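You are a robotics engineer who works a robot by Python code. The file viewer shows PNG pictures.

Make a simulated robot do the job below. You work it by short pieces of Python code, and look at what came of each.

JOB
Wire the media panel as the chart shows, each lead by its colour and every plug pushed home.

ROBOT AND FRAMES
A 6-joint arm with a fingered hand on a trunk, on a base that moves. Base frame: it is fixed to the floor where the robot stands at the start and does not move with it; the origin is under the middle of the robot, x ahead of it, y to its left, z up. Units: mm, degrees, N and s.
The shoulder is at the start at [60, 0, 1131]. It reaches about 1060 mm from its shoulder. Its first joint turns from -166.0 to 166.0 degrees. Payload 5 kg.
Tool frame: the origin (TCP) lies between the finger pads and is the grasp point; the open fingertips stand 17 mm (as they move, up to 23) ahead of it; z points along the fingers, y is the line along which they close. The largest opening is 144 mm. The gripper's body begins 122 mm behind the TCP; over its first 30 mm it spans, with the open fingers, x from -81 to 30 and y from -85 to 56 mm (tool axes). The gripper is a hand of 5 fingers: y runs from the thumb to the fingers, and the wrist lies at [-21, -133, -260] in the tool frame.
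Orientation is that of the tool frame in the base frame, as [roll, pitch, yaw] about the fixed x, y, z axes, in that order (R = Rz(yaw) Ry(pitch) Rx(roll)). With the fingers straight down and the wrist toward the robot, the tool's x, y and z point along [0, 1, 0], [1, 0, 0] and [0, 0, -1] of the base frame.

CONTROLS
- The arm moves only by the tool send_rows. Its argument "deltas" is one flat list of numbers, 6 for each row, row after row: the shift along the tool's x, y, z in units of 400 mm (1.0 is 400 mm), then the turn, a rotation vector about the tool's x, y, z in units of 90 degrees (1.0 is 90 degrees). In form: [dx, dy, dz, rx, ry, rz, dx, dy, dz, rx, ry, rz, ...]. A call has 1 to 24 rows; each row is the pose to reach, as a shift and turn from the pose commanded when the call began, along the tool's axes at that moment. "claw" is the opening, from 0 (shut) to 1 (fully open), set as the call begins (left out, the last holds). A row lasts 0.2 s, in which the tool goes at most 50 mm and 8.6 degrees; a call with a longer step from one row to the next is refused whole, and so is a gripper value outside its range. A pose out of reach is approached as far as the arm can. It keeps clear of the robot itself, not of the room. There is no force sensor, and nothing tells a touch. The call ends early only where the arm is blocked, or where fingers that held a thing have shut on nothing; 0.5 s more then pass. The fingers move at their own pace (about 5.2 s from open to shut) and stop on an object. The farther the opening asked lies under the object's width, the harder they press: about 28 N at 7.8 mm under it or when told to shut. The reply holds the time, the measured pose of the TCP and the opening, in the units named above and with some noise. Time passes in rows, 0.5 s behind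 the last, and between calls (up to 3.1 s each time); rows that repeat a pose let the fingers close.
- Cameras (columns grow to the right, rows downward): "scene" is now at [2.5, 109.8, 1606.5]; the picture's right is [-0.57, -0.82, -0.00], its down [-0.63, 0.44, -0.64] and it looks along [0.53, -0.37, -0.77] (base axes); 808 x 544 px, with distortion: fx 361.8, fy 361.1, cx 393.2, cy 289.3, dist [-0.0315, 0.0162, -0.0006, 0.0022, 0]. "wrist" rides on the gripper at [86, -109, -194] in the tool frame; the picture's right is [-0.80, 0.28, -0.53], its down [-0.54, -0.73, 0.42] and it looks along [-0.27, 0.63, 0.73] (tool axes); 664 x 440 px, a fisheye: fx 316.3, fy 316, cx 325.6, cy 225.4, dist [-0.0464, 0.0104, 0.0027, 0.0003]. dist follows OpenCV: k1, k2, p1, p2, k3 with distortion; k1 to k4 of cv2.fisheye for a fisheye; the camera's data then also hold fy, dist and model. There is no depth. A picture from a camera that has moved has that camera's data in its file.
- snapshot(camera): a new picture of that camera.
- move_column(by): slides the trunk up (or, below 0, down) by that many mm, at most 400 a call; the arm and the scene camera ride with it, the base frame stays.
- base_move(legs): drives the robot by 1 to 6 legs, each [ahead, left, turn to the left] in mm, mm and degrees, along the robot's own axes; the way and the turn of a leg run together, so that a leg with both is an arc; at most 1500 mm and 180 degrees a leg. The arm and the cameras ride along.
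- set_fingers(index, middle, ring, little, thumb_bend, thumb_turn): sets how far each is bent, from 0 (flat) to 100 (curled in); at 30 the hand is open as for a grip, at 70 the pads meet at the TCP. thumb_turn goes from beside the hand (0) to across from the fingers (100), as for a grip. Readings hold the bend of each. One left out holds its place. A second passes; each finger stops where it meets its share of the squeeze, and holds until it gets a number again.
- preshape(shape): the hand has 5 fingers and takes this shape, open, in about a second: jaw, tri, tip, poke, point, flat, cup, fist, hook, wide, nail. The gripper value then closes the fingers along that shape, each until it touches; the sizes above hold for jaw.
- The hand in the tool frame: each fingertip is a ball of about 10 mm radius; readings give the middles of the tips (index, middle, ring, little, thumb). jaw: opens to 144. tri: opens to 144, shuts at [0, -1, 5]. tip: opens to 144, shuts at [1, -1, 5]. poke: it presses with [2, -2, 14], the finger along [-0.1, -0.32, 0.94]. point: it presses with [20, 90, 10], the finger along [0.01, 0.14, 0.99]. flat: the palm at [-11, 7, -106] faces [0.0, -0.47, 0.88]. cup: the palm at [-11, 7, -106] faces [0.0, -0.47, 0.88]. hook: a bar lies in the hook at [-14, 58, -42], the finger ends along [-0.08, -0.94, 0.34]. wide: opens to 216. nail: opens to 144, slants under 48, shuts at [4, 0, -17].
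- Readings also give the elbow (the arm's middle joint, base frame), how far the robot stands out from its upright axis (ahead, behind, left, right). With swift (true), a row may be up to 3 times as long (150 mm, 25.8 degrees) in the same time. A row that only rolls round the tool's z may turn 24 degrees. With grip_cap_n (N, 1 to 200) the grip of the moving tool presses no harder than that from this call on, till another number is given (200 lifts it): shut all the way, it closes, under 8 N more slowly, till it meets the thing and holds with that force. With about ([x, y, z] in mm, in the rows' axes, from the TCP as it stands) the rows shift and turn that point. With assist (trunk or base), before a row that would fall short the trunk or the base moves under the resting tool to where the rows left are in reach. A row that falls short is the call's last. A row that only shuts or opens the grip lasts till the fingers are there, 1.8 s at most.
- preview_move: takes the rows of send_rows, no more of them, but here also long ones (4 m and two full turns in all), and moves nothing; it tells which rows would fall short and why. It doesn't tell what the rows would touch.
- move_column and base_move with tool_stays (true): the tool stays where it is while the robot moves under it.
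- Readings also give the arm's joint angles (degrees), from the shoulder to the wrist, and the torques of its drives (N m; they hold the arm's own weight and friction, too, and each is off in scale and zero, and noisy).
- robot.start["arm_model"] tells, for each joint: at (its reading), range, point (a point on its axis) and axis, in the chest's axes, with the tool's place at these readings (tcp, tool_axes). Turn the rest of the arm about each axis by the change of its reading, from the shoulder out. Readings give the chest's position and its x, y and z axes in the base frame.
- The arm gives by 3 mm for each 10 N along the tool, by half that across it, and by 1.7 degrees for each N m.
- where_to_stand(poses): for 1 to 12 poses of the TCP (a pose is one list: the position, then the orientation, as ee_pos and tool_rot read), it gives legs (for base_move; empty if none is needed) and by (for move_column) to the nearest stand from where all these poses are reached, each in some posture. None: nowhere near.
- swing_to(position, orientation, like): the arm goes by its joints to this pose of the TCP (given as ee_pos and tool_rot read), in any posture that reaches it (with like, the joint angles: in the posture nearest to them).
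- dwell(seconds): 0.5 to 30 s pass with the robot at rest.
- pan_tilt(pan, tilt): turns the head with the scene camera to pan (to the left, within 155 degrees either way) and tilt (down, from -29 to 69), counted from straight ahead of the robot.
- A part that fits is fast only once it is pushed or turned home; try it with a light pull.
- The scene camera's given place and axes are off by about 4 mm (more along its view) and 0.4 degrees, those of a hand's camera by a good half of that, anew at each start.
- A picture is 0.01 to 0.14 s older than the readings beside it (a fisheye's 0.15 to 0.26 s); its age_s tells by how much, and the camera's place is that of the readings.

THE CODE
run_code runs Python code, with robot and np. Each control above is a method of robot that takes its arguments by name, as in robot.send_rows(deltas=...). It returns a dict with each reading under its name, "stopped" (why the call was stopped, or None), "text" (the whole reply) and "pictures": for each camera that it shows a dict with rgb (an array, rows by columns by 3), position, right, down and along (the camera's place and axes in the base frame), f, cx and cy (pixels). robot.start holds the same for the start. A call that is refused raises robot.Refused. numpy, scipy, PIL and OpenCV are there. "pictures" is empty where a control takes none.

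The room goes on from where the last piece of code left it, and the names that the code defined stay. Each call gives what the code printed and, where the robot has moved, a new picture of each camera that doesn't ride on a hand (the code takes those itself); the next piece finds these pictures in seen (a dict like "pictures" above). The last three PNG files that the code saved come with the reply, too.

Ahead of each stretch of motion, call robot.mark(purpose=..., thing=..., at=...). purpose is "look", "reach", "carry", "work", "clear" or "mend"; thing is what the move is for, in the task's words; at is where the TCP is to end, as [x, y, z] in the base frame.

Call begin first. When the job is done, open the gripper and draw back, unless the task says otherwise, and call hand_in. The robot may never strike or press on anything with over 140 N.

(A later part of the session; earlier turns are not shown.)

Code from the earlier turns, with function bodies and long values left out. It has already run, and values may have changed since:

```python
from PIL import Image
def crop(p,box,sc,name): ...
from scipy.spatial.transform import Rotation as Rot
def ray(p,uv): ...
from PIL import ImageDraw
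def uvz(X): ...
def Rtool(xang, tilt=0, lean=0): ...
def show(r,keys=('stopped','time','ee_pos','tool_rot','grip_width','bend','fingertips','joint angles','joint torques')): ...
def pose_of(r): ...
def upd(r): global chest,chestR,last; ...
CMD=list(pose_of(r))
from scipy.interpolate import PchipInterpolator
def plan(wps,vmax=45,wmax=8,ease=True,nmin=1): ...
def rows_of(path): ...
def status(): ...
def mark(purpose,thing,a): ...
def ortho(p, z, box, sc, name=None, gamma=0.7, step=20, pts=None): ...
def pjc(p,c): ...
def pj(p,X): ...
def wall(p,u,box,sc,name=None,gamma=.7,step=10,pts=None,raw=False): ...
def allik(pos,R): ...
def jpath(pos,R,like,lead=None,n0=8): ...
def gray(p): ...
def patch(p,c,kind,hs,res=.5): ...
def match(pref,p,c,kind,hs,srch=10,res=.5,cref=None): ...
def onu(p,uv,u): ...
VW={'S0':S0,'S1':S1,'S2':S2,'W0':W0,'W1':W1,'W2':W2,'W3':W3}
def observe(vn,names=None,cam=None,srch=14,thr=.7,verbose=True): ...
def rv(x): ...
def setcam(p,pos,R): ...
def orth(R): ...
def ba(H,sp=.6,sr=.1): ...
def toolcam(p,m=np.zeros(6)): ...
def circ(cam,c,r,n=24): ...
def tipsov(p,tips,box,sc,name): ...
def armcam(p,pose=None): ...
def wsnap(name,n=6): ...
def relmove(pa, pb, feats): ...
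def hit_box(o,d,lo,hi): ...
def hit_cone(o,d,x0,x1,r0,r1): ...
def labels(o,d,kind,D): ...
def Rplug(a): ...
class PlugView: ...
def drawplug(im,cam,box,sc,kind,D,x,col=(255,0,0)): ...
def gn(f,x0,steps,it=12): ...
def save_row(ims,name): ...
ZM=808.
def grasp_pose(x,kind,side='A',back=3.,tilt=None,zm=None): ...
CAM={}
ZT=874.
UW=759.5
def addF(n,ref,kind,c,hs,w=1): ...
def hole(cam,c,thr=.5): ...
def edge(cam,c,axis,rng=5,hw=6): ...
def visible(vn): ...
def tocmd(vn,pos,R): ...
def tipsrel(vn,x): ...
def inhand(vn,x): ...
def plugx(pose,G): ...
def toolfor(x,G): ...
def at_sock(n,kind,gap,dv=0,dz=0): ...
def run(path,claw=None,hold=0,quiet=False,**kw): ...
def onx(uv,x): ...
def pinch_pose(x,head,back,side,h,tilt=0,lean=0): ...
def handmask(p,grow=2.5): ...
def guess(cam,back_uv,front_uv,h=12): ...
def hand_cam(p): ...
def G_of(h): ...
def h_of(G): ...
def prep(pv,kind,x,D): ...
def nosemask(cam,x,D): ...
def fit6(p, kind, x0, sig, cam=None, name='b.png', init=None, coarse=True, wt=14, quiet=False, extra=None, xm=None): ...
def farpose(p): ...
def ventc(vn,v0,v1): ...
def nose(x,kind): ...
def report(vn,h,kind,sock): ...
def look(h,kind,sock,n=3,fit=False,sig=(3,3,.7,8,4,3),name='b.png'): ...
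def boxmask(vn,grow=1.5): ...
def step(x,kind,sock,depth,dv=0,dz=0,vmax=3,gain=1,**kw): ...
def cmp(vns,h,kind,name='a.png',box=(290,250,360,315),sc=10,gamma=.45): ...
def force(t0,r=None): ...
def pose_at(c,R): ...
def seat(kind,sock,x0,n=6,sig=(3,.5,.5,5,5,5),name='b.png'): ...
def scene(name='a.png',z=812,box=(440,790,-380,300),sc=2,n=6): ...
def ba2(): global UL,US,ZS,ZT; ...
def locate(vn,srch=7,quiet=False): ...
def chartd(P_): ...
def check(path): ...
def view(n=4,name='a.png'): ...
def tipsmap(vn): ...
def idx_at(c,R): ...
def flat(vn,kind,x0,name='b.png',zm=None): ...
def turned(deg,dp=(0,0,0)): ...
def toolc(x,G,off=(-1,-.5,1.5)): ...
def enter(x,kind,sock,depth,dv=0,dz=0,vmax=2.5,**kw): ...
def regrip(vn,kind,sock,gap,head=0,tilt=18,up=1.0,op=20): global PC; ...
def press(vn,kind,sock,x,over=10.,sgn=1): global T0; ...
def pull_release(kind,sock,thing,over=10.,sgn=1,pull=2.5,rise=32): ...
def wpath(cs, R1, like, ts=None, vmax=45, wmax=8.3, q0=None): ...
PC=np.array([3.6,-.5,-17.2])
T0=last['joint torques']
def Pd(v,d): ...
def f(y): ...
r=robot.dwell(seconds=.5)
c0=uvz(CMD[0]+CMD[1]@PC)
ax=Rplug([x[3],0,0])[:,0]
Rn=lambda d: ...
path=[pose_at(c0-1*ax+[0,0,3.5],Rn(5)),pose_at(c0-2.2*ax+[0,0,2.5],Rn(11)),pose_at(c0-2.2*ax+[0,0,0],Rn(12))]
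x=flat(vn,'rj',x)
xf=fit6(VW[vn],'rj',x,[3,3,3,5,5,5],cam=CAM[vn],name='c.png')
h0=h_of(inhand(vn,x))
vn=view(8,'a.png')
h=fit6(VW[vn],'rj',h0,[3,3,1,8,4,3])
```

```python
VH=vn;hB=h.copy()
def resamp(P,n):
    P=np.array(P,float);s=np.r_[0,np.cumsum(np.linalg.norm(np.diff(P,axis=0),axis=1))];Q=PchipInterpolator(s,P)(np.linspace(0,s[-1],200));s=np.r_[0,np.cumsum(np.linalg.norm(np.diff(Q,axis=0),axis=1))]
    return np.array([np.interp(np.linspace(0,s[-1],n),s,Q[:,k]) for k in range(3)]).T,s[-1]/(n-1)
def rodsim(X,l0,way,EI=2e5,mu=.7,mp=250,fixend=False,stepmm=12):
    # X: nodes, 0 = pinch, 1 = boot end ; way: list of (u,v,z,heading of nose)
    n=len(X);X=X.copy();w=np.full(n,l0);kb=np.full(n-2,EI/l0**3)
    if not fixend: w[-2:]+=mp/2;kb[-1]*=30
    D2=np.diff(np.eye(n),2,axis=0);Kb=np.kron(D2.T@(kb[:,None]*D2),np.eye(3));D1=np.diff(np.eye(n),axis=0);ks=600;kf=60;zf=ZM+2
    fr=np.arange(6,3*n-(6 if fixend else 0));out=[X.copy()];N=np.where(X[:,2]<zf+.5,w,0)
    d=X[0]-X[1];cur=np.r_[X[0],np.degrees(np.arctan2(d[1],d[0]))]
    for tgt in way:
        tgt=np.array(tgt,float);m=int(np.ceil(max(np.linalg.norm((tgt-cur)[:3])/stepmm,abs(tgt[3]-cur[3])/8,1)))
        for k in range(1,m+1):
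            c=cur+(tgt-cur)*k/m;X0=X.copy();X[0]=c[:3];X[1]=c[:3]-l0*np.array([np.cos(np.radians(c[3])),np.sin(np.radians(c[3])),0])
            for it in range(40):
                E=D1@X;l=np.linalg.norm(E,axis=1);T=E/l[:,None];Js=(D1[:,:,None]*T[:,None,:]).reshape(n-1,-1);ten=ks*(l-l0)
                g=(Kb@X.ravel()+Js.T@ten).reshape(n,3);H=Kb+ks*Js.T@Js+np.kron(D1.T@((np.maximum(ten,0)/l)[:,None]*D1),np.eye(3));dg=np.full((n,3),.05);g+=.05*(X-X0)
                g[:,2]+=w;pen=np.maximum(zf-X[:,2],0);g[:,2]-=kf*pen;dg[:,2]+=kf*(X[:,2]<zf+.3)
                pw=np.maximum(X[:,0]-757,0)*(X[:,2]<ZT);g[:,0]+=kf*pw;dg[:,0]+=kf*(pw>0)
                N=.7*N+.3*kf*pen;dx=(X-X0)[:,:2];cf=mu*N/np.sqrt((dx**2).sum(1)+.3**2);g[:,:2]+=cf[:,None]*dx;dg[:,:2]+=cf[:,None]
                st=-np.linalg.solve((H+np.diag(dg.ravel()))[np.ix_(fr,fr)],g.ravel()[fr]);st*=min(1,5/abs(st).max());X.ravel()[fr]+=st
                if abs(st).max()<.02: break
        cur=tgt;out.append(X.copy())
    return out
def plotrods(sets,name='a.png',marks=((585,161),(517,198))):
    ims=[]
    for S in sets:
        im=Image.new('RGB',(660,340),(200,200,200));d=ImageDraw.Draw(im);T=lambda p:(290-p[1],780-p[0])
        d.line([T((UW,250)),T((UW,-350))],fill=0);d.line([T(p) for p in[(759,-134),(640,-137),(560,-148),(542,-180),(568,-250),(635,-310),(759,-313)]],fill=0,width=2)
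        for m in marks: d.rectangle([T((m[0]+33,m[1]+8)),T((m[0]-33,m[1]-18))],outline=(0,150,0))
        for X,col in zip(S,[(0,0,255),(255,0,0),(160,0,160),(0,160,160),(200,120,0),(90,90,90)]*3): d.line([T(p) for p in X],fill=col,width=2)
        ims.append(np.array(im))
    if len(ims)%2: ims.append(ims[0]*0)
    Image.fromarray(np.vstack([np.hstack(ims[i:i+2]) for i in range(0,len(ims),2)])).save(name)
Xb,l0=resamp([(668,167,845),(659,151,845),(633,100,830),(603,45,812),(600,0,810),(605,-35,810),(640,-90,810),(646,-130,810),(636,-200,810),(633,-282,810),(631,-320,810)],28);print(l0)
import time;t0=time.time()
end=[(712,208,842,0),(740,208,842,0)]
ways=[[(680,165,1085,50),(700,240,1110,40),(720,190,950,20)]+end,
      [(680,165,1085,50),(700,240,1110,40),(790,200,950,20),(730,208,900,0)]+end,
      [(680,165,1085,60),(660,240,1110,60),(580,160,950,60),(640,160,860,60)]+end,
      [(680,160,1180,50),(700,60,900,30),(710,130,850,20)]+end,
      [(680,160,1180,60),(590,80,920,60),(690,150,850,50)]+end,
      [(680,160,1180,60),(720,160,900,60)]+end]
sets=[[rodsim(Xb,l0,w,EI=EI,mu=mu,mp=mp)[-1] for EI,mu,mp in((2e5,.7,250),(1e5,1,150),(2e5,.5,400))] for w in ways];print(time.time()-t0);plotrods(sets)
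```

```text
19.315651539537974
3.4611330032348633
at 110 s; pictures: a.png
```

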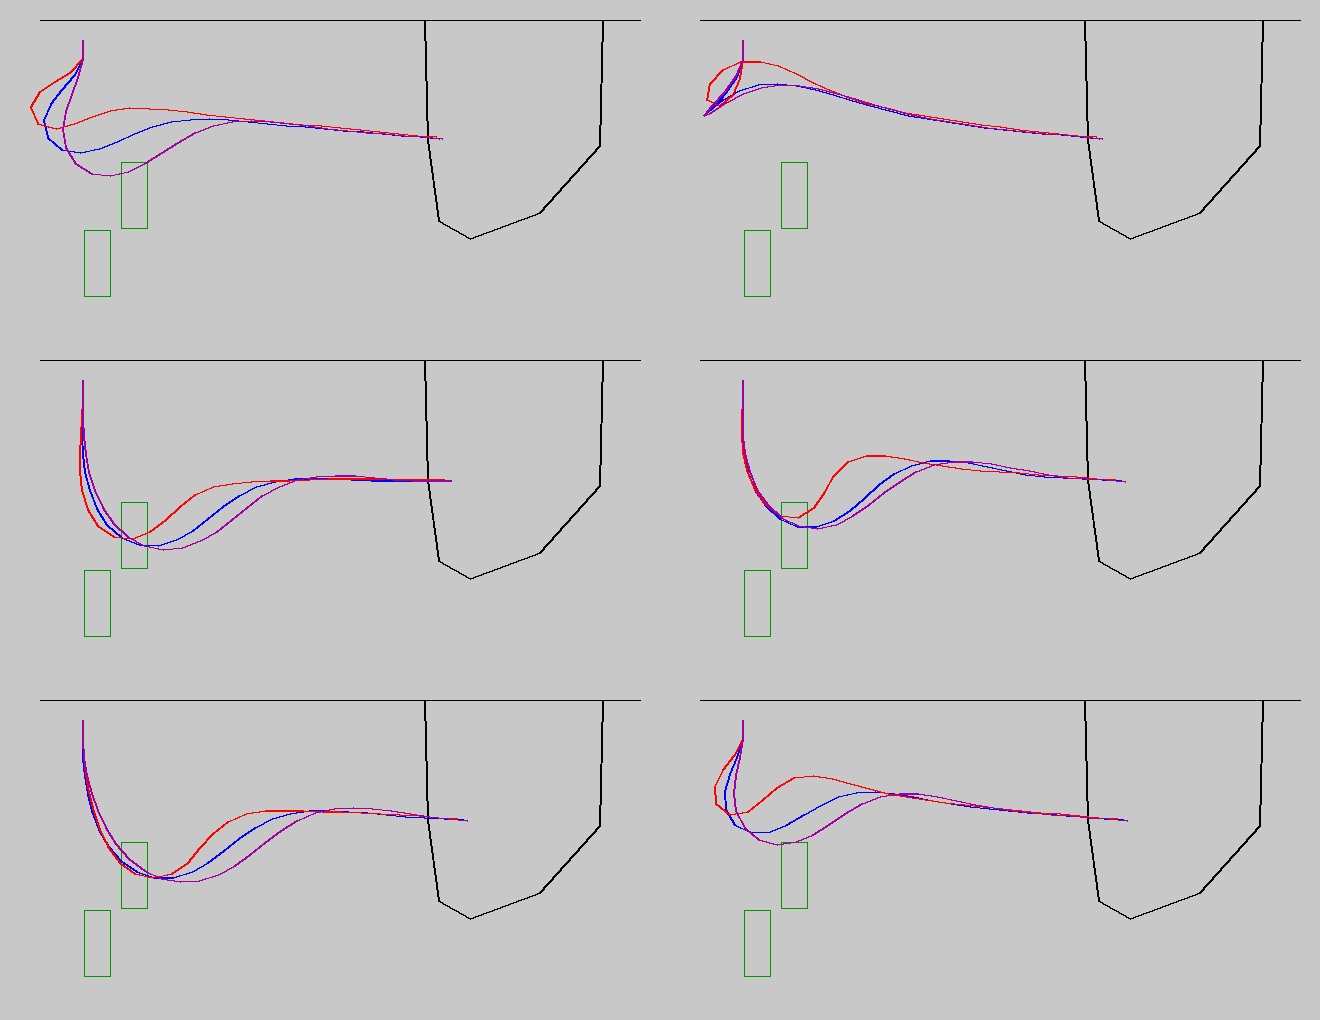

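```python
path=plan([pose_at((690,165,1000),Rtool(230,-8,2.5)),pose_at((705,195,1095),Rtool(222,-8,2.5)),pose_at((705,245,1125),Rtool(218,-8,2.5))],vmax=36)
if check(path)<1:
    mark('work','blue lead: draw its far end out from under the black loop',path[-1][0])
    run(path,claw=0,grip_cap_n=12,hold=1)
    vn=view(8,'a.png');c=scene('c.png');cmp([VH,vn],h,'rj',name='b.png')
```

```text
rows 10 end q [ -13.   40.    0.   56. -103. -116.  100.] err 0.0 max dq 6.9 min |q6| 99 chart clearance arm/cam/hand [120. 171.  27.]
t 112.4 uvz [ 709.5  251.5 1107.3] err [ 0.6  1.9 -1.2] rot err [-0.2   0.22  0.05] grip 9.0 tips [4.8, 14.9, -15.9] [3.5, -16.6, -18.2]
   q [-13.0, 41.3, 0.0, 55.2, -102.5, -116.4, 100.8] tq [-0.81, -35.11, 0.37, -16.82, 2.24, 1.08, -0.12]
W61 cam-implied TCP - cmd [ 1.5  0.8 -1. ] rot [0.01 0.16 0.29]
W61 map pos [ 710.54  249.06 1105.31] -cmd [ 1.59 -0.57 -3.19] -read [ 0.99 -2.48 -1.99 -0.11 -0.03  0.28] sd [0.96 1.07 0.88] n 5 med 0.02 []
at 113 s; pictures: scene, a.png, c.png, b.png
```

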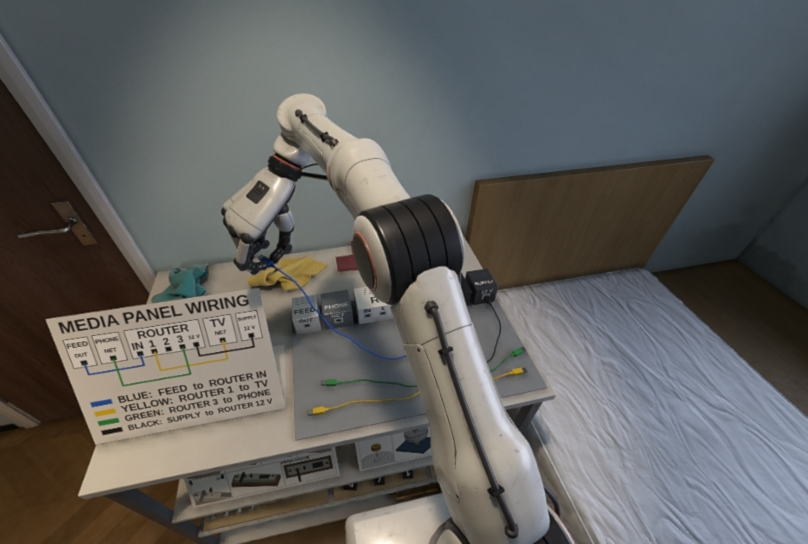

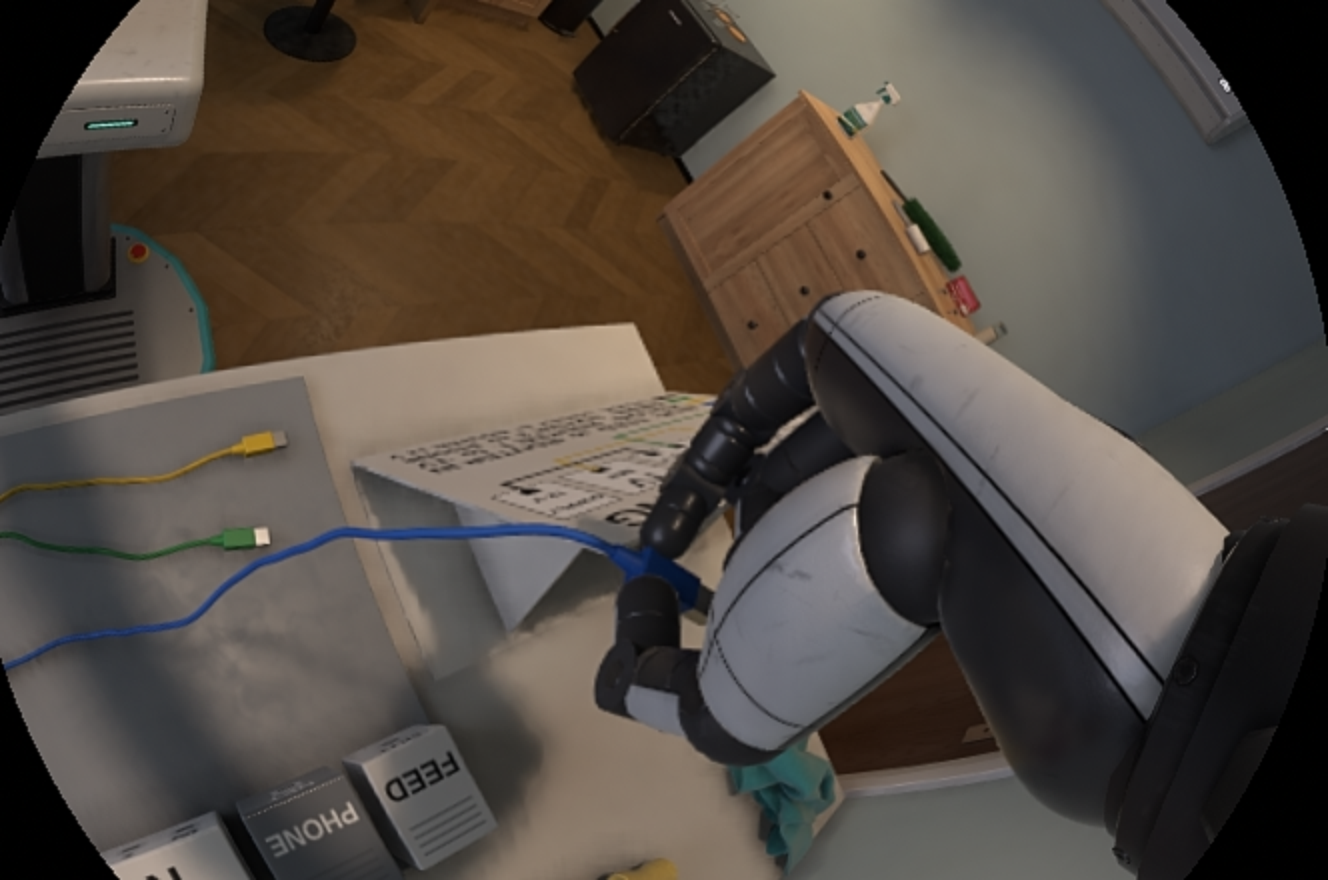

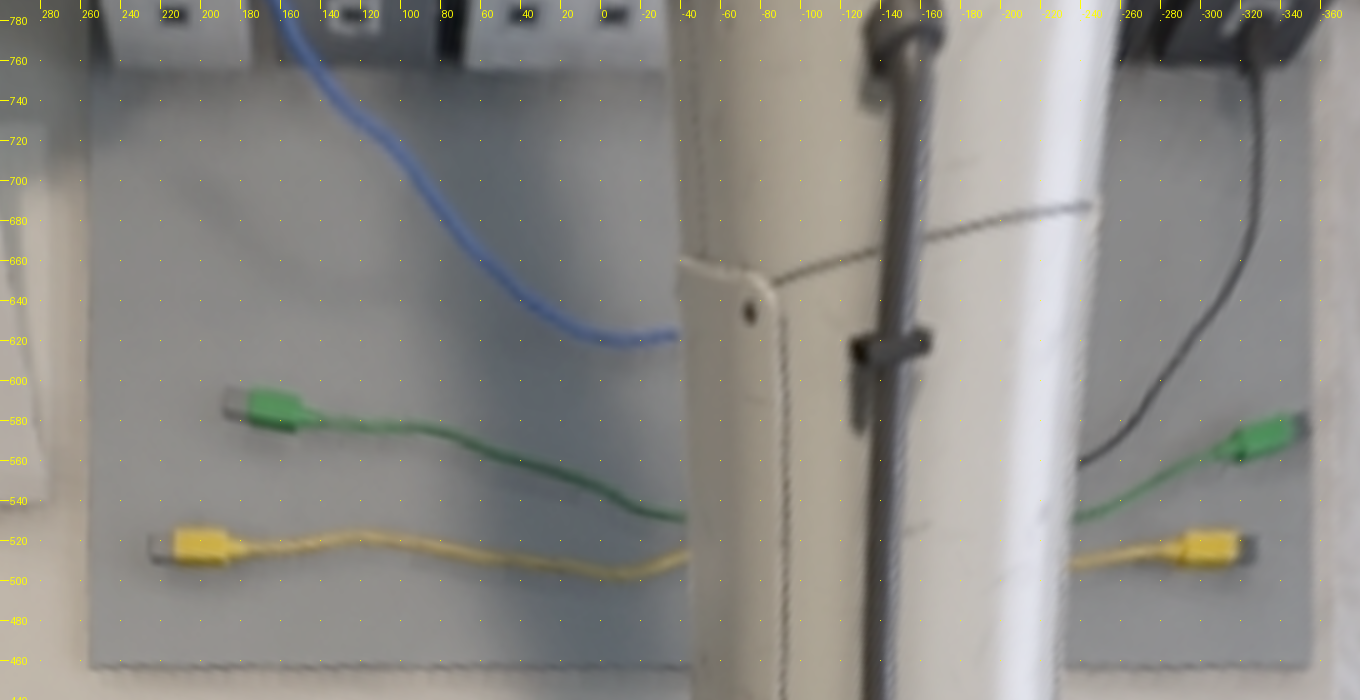

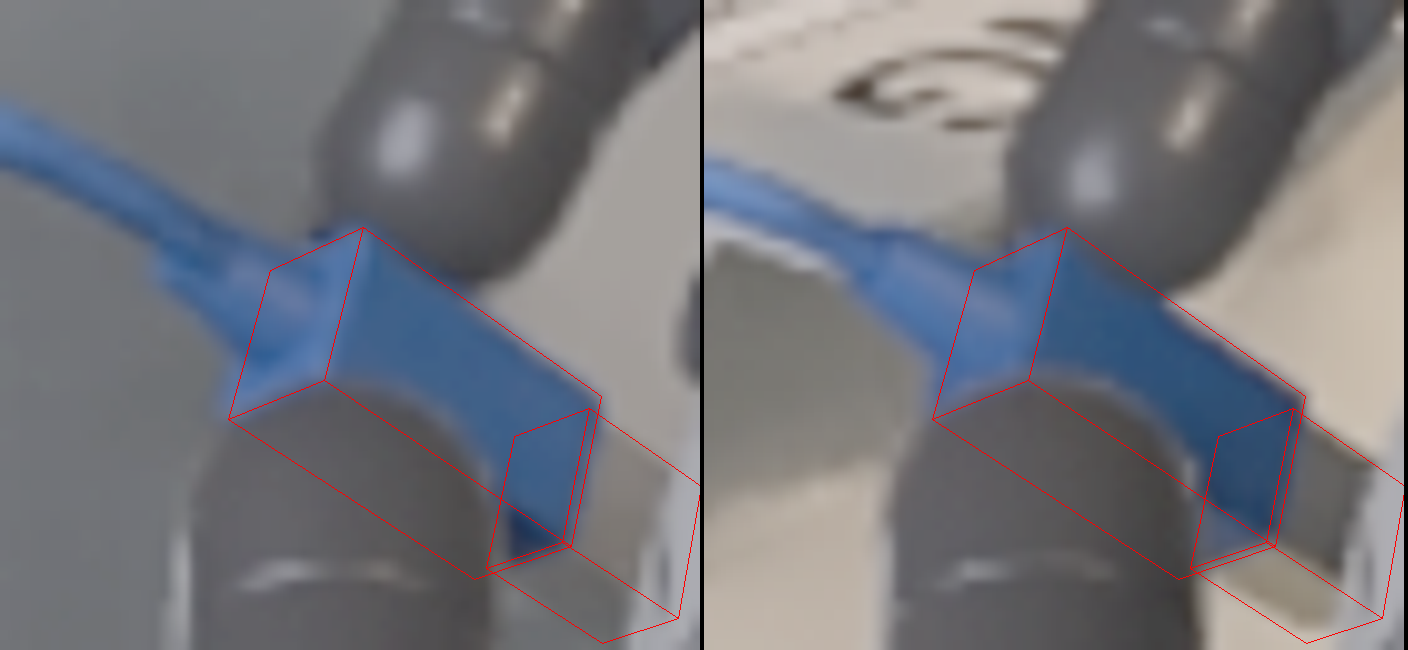

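```python
def bluepts(p,box=None,thr=22):
    a=p['rgb'].astype(float);s=a[...,2]-(a[...,0]+a[...,1])/2-.25*abs(a[...,1]-a[...,0])*0;m=(s>thr)&(a[...,2]>a[...,1]*1.2)
    yy,xx=np.nonzero(m);return np.c_[xx,yy],s[m]
Image.fromarray(c['rgb']).crop((240,240,420,380)).resize((1260,980),Image.BICUBIC).save('a.png')
wp=np.array([(612,551),(570,535),(520,528),(450,533),(390,535),(345,533),(300,548),(255,565),(220,590),(190,621),(150,628),(100,634),(60,641),(10,664)])/2-.25
sp,sw=bluepts(c,thr=14);k=(sp[:,0]>262)&(sp[:,0]<410)&(sp[:,1]>255)&(sp[:,1]<370);sp=sp[k];sw=sw[k]
from scipy.spatial import cKDTree
tr=cKDTree(sp);o=np.array(CAM[vn]['position']);P3=[]
for d in ray(CAM[vn],wp):
    ts=np.arange(150,700,1.);Q=o+ts[:,None]*d;uv=pj(c,Q);sc_=np.array([(sw*np.exp(-((sp-a)**2).sum(1)/2)).sum() for a in uv]);P3.append(uvz(Q[sc_.argmax()]));print(P3[-1].round(0),sc_.max().round(0))
P3=np.array(P3);print(np.cumsum(np.linalg.norm(np.diff(P3,axis=0),axis=1)))
```

```text
[ 694.  233. 1116.] 22.0
[ 684.  222. 1112.] 0.0
[ 675.  210. 1103.] 0.0
[ 666.  197. 1078.] 0.0
[ 657.  181. 1062.] 87.0
[ 647.  172. 1038.] 217.0
[ 642.  159. 1008.] 186.0
[636. 142. 968.] 232.0
[637. 124. 935.] 202.0
[644. 102. 904.] 221.0
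[636.  75. 869.] 214.0
[625.  35. 832.] 205.0
[619.   0. 816.] 142.0
[624. -45. 815.] 0.0
[ 15.69  33.    62.24  86.77 114.63 147.49 190.88 229.3  267.46 312.6  367.86 406.8  452.62]
at 113 s; pictures: a.png
```

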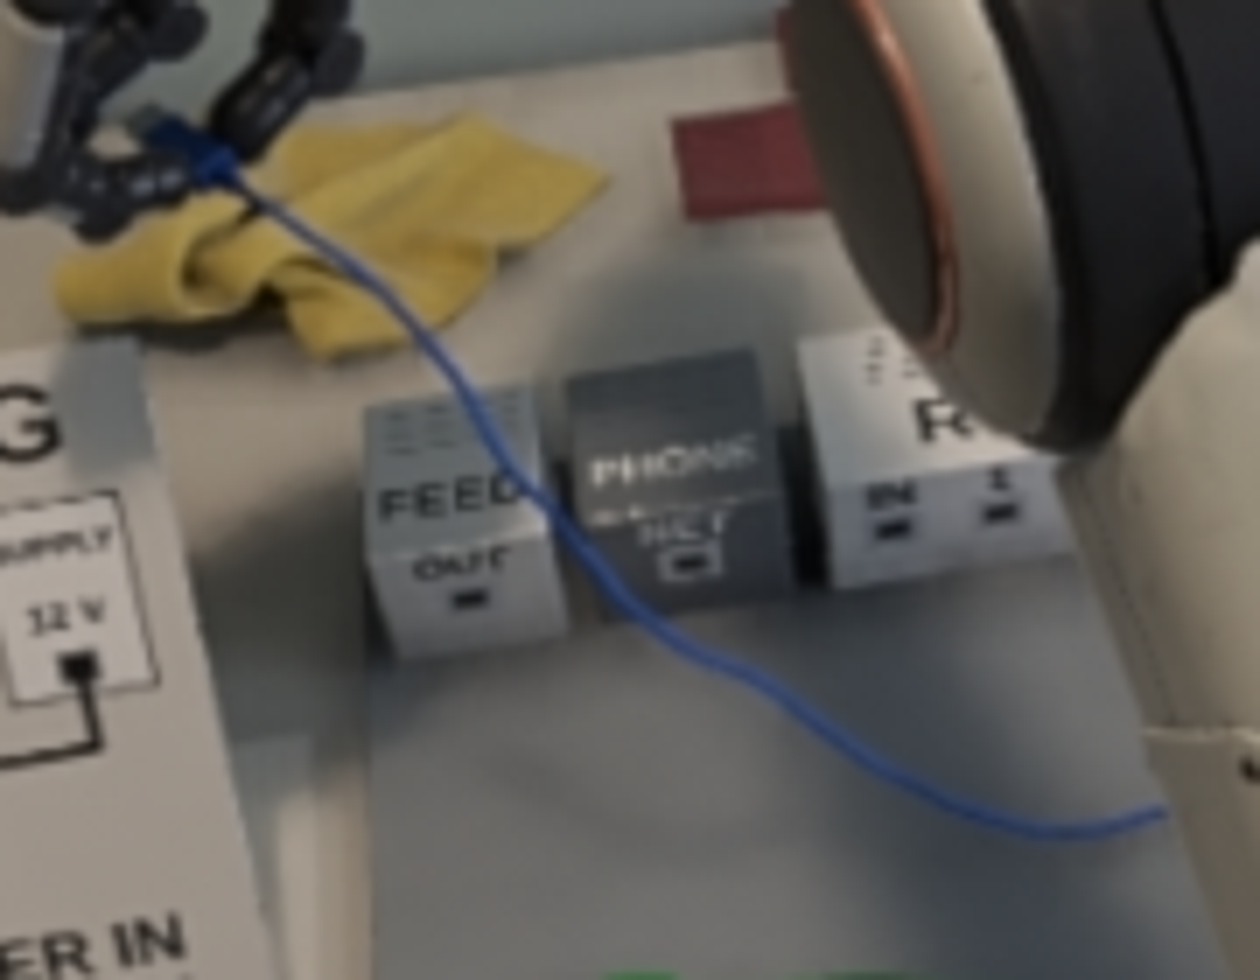

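```python
up=[(690,165,1000,50),(705,195,1095,42),(706,245,1120,38)]
res=[]
for EI in(1e5,2e5,4e5,8e5):
    for mu,mp in((.3,50),(.3,150),(.6,50),(.6,150),(1,50),(1,150)):
        X=rodsim(Xb,l0,up,EI=EI,mu=mu,mp=mp)[-1];Q,_=resamp(X,300);e=cKDTree(Q).query(P3)[0];res.append((e.mean(),EI,mu,mp,X));print(EI,mu,mp,e.mean().round(1),X[-1].round(0))
res.sort(key=lambda a:a[0]);best=res[:4]
end=[(712,208,842,0),(740,208,842,0)]
ways=[[(715,200,1080,35),(720,195,950,15)]+end,
      [(740,210,1080,30),(760,205,950,10),(725,208,890,0)]+end,
      [(770,220,1080,30),(800,215,960,10),(725,208,900,0)]+end,
      [(715,200,1080,45),(720,190,900,45),(712,200,850,30)]+end,
      [(715,150,1080,40),(720,100,900,40),(712,140,850,30)]+end,
      [(760,150,1080,20),(760,60,930,0),(712,100,850,0)]+end]
sets=[[rodsim(b[4],l0,w,EI=b[1],mu=b[2],mp=b[3])[-1] for b in best] for w in ways];plotrods(sets);print([b[:4] for b in best])
```

```text
100000.0 0.3 50 38.4 [650. -76. 809.]
100000.0 0.3 150 34.8 [650. -91. 808.]
100000.0 0.6 50 32.9 [650. -98. 809.]
100000.0 0.6 150 29.3 [ 649. -117.  808.]
100000.0 1 50 29.5 [ 649. -115.  809.]
100000.0 1 150 28.7 [ 648. -134.  808.]
200000.0 0.3 50 32.5 [647. -81. 809.]
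200000.0 0.3 150 29.2 [648. -94. 808.]
200000.0 0.6 50 27.7 [ 648. -101.  809.]
200000.0 0.6 150 24.8 [ 647. -118.  808.]
200000.0 1 50 25.0 [ 647. -117.  809.]
200000.0 1 150 25.4 [ 647. -136.  808.]
400000.0 0.3 50 24.1 [643. -87. 809.]
400000.0 0.3 150 21.2 [644. -99. 808.]
400000.0 0.6 50 20.1 [ 644. -105.  809.]
400000.0 0.6 150 18.8 [ 644. -121.  808.]
400000.0 1 50 18.8 [ 645. -119.  809.]
400000.0 1 150 21.3 [ 644. -137.  808.]
800000.0 0.3 50 13.3 [635. -95. 809.]
800000.0 0.3 150 11.0 [ 637. -106.  808.]
800000.0 0.6 50 10.9 [ 639. -111.  809.]
800000.0 0.6 150 12.9 [ 640. -124.  807.]
800000.0 1 50 12.6 [ 640. -123.  808.]
800000.0 1 150 18.5 [ 641. -138.  807.]
[(np.float64(10.851841487768228), 800000.0, 0.6, 50), (np.float64(11.011402088948582), 800000.0, 0.3, 150), (np.float64(12.62684084756167), 800000.0, 1, 50), (np.float64(12.946914960750865), 800000.0, 0.6, 150)]
at 113 s; pictures: a.png
```

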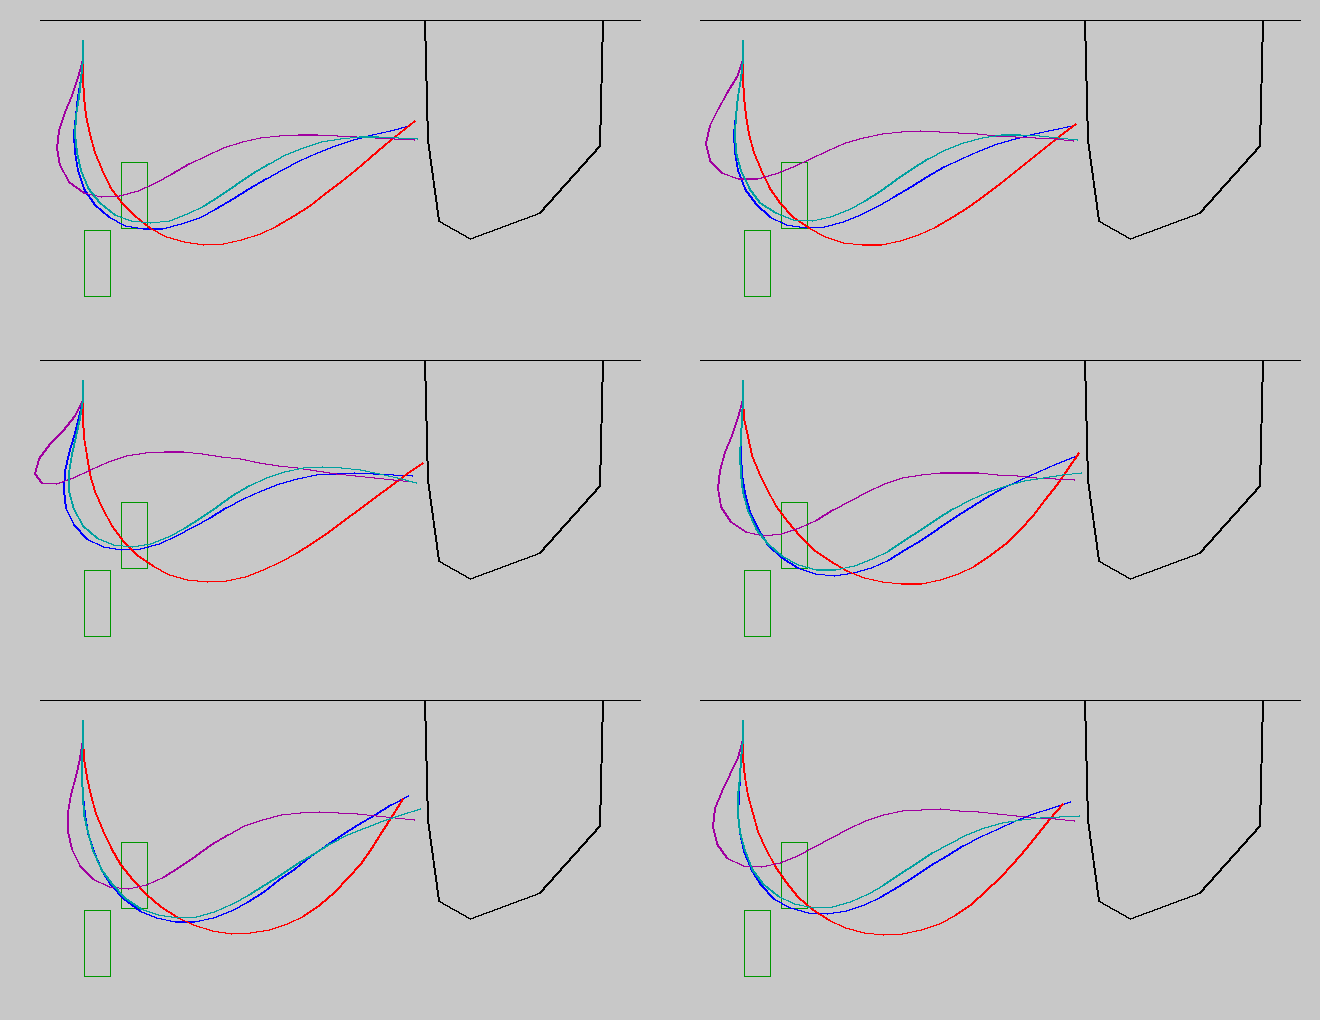

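```python
res=[]
for EI in(8e5,1.2e6,1.8e6,2.6e6):
    for mu,mp in((.3,150),(.6,50),(.6,150),(1,50),(.5,300)):
        X=rodsim(Xb,l0,up,EI=EI,mu=mu,mp=mp)[-1];Q,_=resamp(X,300);e=cKDTree(Q).query(P3)[0];res.append((round(float(e.mean()),1),EI,mu,mp,X))
res.sort(key=lambda a:a[0]);best=res[:4];print([b[:4] for b in res[:8]])
gl=np.array([(590,186),(582,140),(577,90),(560,40),(545,0),(532,-40)])
def dense(w,c0,k=5):
    w=np.r_[[c0],w];return [w[i]+(w[i+1]-w[i])*j/k for i in range(len(w)-1) for j in range(1,k+1)]
ways=[[(715,200,1080,35),(720,195,950,15)]+end,
      [(690,170,1080,20),(660,160,950,0),(670,175,860,0)]+end,
      [(660,160,1080,10),(600,150,950,10),(620,160,860,10)]+end,
      [(690,170,1080,0),(690,180,950,-20),(700,200,860,-10)]+end]
sets=[]
for w in ways:
    S=[]
    for b in best:
        o=rodsim(b[4],l0,dense(w,(706,245,1120,38)),EI=b[1],mu=b[2],mp=b[3]);S.append(o[-1]);s=[]
        for X in o[5::2]:
            Q,_=resamp(X,200);f=Q[:,0]-np.interp(Q[:,1],gl[::-1,1],gl[::-1,0]);i=np.nonzero(f[1:]*f[:-1]<0)[0];s.append([(int(Q[j,1]),int(Q[j,2]-ZM)) for j in i])
        print(s)
    print();sets.append(S)
plotrods(sets)
```

```text
[(6.8, 1200000.0, 0.3, 150), (8.2, 1200000.0, 0.6, 50), (10.9, 800000.0, 0.6, 50), (11.0, 800000.0, 0.3, 150), (12.6, 800000.0, 1, 50), (12.9, 800000.0, 0.6, 150), (13.2, 1200000.0, 1, 50), (13.5, 1200000.0, 0.6, 150)]
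[[], [], [(185, 60), (167, 29)], [(181, 54), (50, 0)], [(185, 33), (19, 1)], [(192, 11), (9, 1)], [(180, 8), (9, 1)], [(170, 6), (8, 1)]]
[[], [], [], [(209, 54), (164, 6)], [(223, 39), (139, 0)], [(208, 11), (51, 1)], [(199, 9), (42, 1)], [(189, 7), (38, 1)]]
[[], [], [], [], [(231, 24), (209, 6)], [(228, 9), (102, 1)], [(218, 7), (84, 1)], [(209, 5), (75, 1)]]
[[], [], [], [(210, 30), (198, 16)], [(198, 27), (40, 1)], [(201, 9), (22, 1)], [(190, 7), (21, 1)], [(181, 5), (17, 1)]]

[[], [(163, 160), (118, 20)], [(170, 142), (107, 1)], [(177, 112), (99, 0)], [(172, 69), (-11, 1)], [(174, 36), (-22, 1)], [(176, 25), (-26, 1)], [(176, 15), (-24, 1)], [(171, 9), (-16, 1)], [(163, 6), (-11, 1)], [(155, 4), (-5, 1)]]
[[], [(162, 156), (129, 30)], [(170, 142), (120, 3)], [(177, 112), (118, 0)], [(189, 83), (117, 0)], [(189, 39), (37, 1)], [(193, 26), (19, 1)], [(192, 16), (13, 1)], [(186, 10), (10, 1)], [(178, 8), (10, 1)], [(169, 5), (10, 1)]]
[[], [(169, 130), (161, 58)], [(173, 136), (154, 9)], [(179, 110), (151, 0)], [(190, 83), (150, 0)], [(208, 55), (149, 0)], [(218, 26), (97, 1)], [(217, 14), (72, 1)], [(211, 8), (62, 1)], [(204, 6), (55, 1)], [(196, 4), (49, 1)]]
[[], [(169, 139), (159, 48)], [(174, 137), (149, 6)], [(178, 111), (147, 0)], [(190, 84), (145, 0)], [(180, 34), (-4, 1)], [(183, 23), (-9, 1)], [(183, 13), (-10, 1)], [(178, 7), (-9, 1)], [(170, 5), (-5, 1)], [(161, 3), (-1, 1)]]

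[[(149, 216), (102, 44)], [(150, 206), (82, 5)], [(148, 166), (76, 0)], [(148, 123), (74, 1)], [(152, 88), (70, 1)], [(154, 50), (-55, 1)], [(165, 33), (-60, 1)], [(170, 17), (-36, 1)], [(167, 8), (-17, 1)], [(159, 6), (-11, 1)], [(150, 4), (-2, 1)]]
[[(148, 213), (113, 61)], [(150, 206), (91, 8)], [(147, 166), (89, 0)], [(148, 123), (88, 0)], [(152, 88), (87, 1)], [(157, 53), (85, 1)], [(176, 35), (-3, 1)], [(180, 18), (-13, 1)], [(172, 9), (-8, 1)], [(164, 7), (-6, 1)], [(155, 4), (-2, 1)]]
[[(150, 174), (146, 124)], [(151, 201), (126, 18)], [(148, 166), (121, 1)], [(148, 123), (120, 0)], [(152, 88), (119, 0)], [(156, 53), (118, 1)], [(192, 37), (83, 1)], [(201, 17), (38, 1)], [(195, 8), (30, 1)], [(188, 6), (29, 1)], [(181, 4), (26, 1)]]
[[(152, 188), (143, 97)], [(151, 204), (122, 13)], [(148, 166), (116, 0)], [(148, 123), (114, 0)], [(152, 88), (115, 1)], [(156, 53), (112, 1)], [(171, 32), (-26, 1)], [(175, 15), (-26, 1)], [(168, 6), (-15, 1)], [(160, 4), (-9, 1)], [(152, 2), (-3, 1)]]

[[], [(185, 121), (152, 44)], [(209, 100), (137, 6)], [(220, 74), (106, 0)], [(210, 50), (30, 1)], [(207, 25), (12, 1)], [(204, 20), (8, 1)], [(200, 14), (6, 1)], [(193, 10), (2, 1)], [(185, 8), (1, 1)], [(176, 5), (1, 1)]]
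[[], [(180, 108), (165, 66)], [(207, 96), (150, 11)], [(223, 71), (144, 1)], [(232, 52), (137, 0)], [(223, 26), (70, 1)], [(218, 20), (55, 1)], [(213, 14), (47, 1)], [(206, 10), (40, 1)], [(198, 8), (33, 1)], [(189, 6), (29, 1)]]
[[], [], [], [(230, 51), (186, 5)], [(242, 41), (182, 0)], [(240, 24), (131, 1)], [(234, 16), (110, 1)], [(230, 12), (96, 1)], [(223, 8), (83, 1)], [(214, 6), (71, 1)], [(205, 4), (65, 1)]]
[[], [], [(211, 60), (194, 28)], [(232, 58), (180, 3)], [(226, 45), (82, 1)], [(214, 22), (30, 1)], [(210, 16), (25, 1)], [(206, 11), (23, 1)], [(200, 8), (19, 1)], [(191, 6), (15, 1)], [(183, 4), (14, 1)]]
at 113 s; pictures: a.png
```

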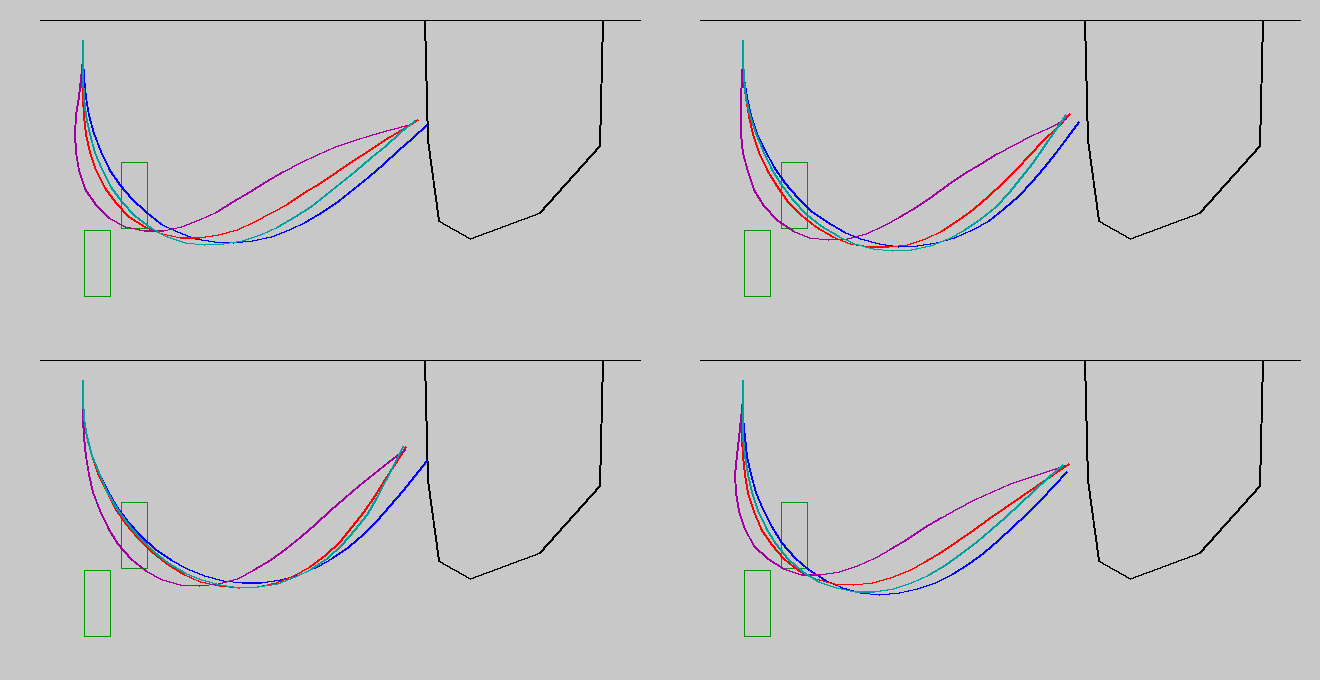

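```python
tp=toolc(at_sock('FEED','rj',17),G_of(h),off=(-1.5,.5,2))
path=plan([pose_at((708,185,1095),Rtool(207,-8,3)),pose_at((705,170,1020),Rtool(190,-8,3)),pose_at((700,197,925),Rtool(178,-8,4)),tp],vmax=38)
if check(path)<1:
    mark('carry','blue lead, left plug to FEED',toolc(at_sock('FEED','rj',0),G_of(h))[0])
    run(path,hold=1)
    vn,h1,x=look(h,'rj','FEED',n=10,fit=True);crop(VW[vn],(0,0,664,440),2,'a.png');c=scene('c.png')
```

```text
rows 11 end q [  -8.   44.    0.   95. -102.  -53.   62.] err 0.0 max dq 11.0 min |q6| 53 chart clearance arm/cam/hand [117. 169.  31.]
t 115.8 uvz [715.9 213.5 824.1] err [-1.6  0.6 -2.9] rot err [-0.21 -0.17 -0.18] grip 9.3 tips [4.8, 14.9, -15.9] [4.2, -15.6, -18.3]
   q [-8.3, 44.1, 0.0, 95.1, -101.5, -52.7, 61.6] tq [-0.96, -33.15, 0.25, -14.04, 1.53, -0.52, -0.1]
W62 cam-implied TCP - cmd [-0.8  2.8 -3.3] rot [-0.24 -0.1  -0.1 ]
W62 map pos [716.09 212.58 824.  ] -cmd [-1.46 -0.35 -3.03] -read [ 0.19 -0.93 -0.1   0.01  0.    0.02] sd [1.65 0.74 1.16] n 1 med 0.0 []
fit [  -1.46    1.91   14.59 -179.05   -8.45   -5.58] sd [0.4  0.49 0.64 1.95 1.77 2.08] rms 1.83
  nose: depth -19.55 dv 0.67 dz -0.88 ang [-0.37  0.16 -0.56]
at 116 s; pictures: scene, b.png, a.png, c.png
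```

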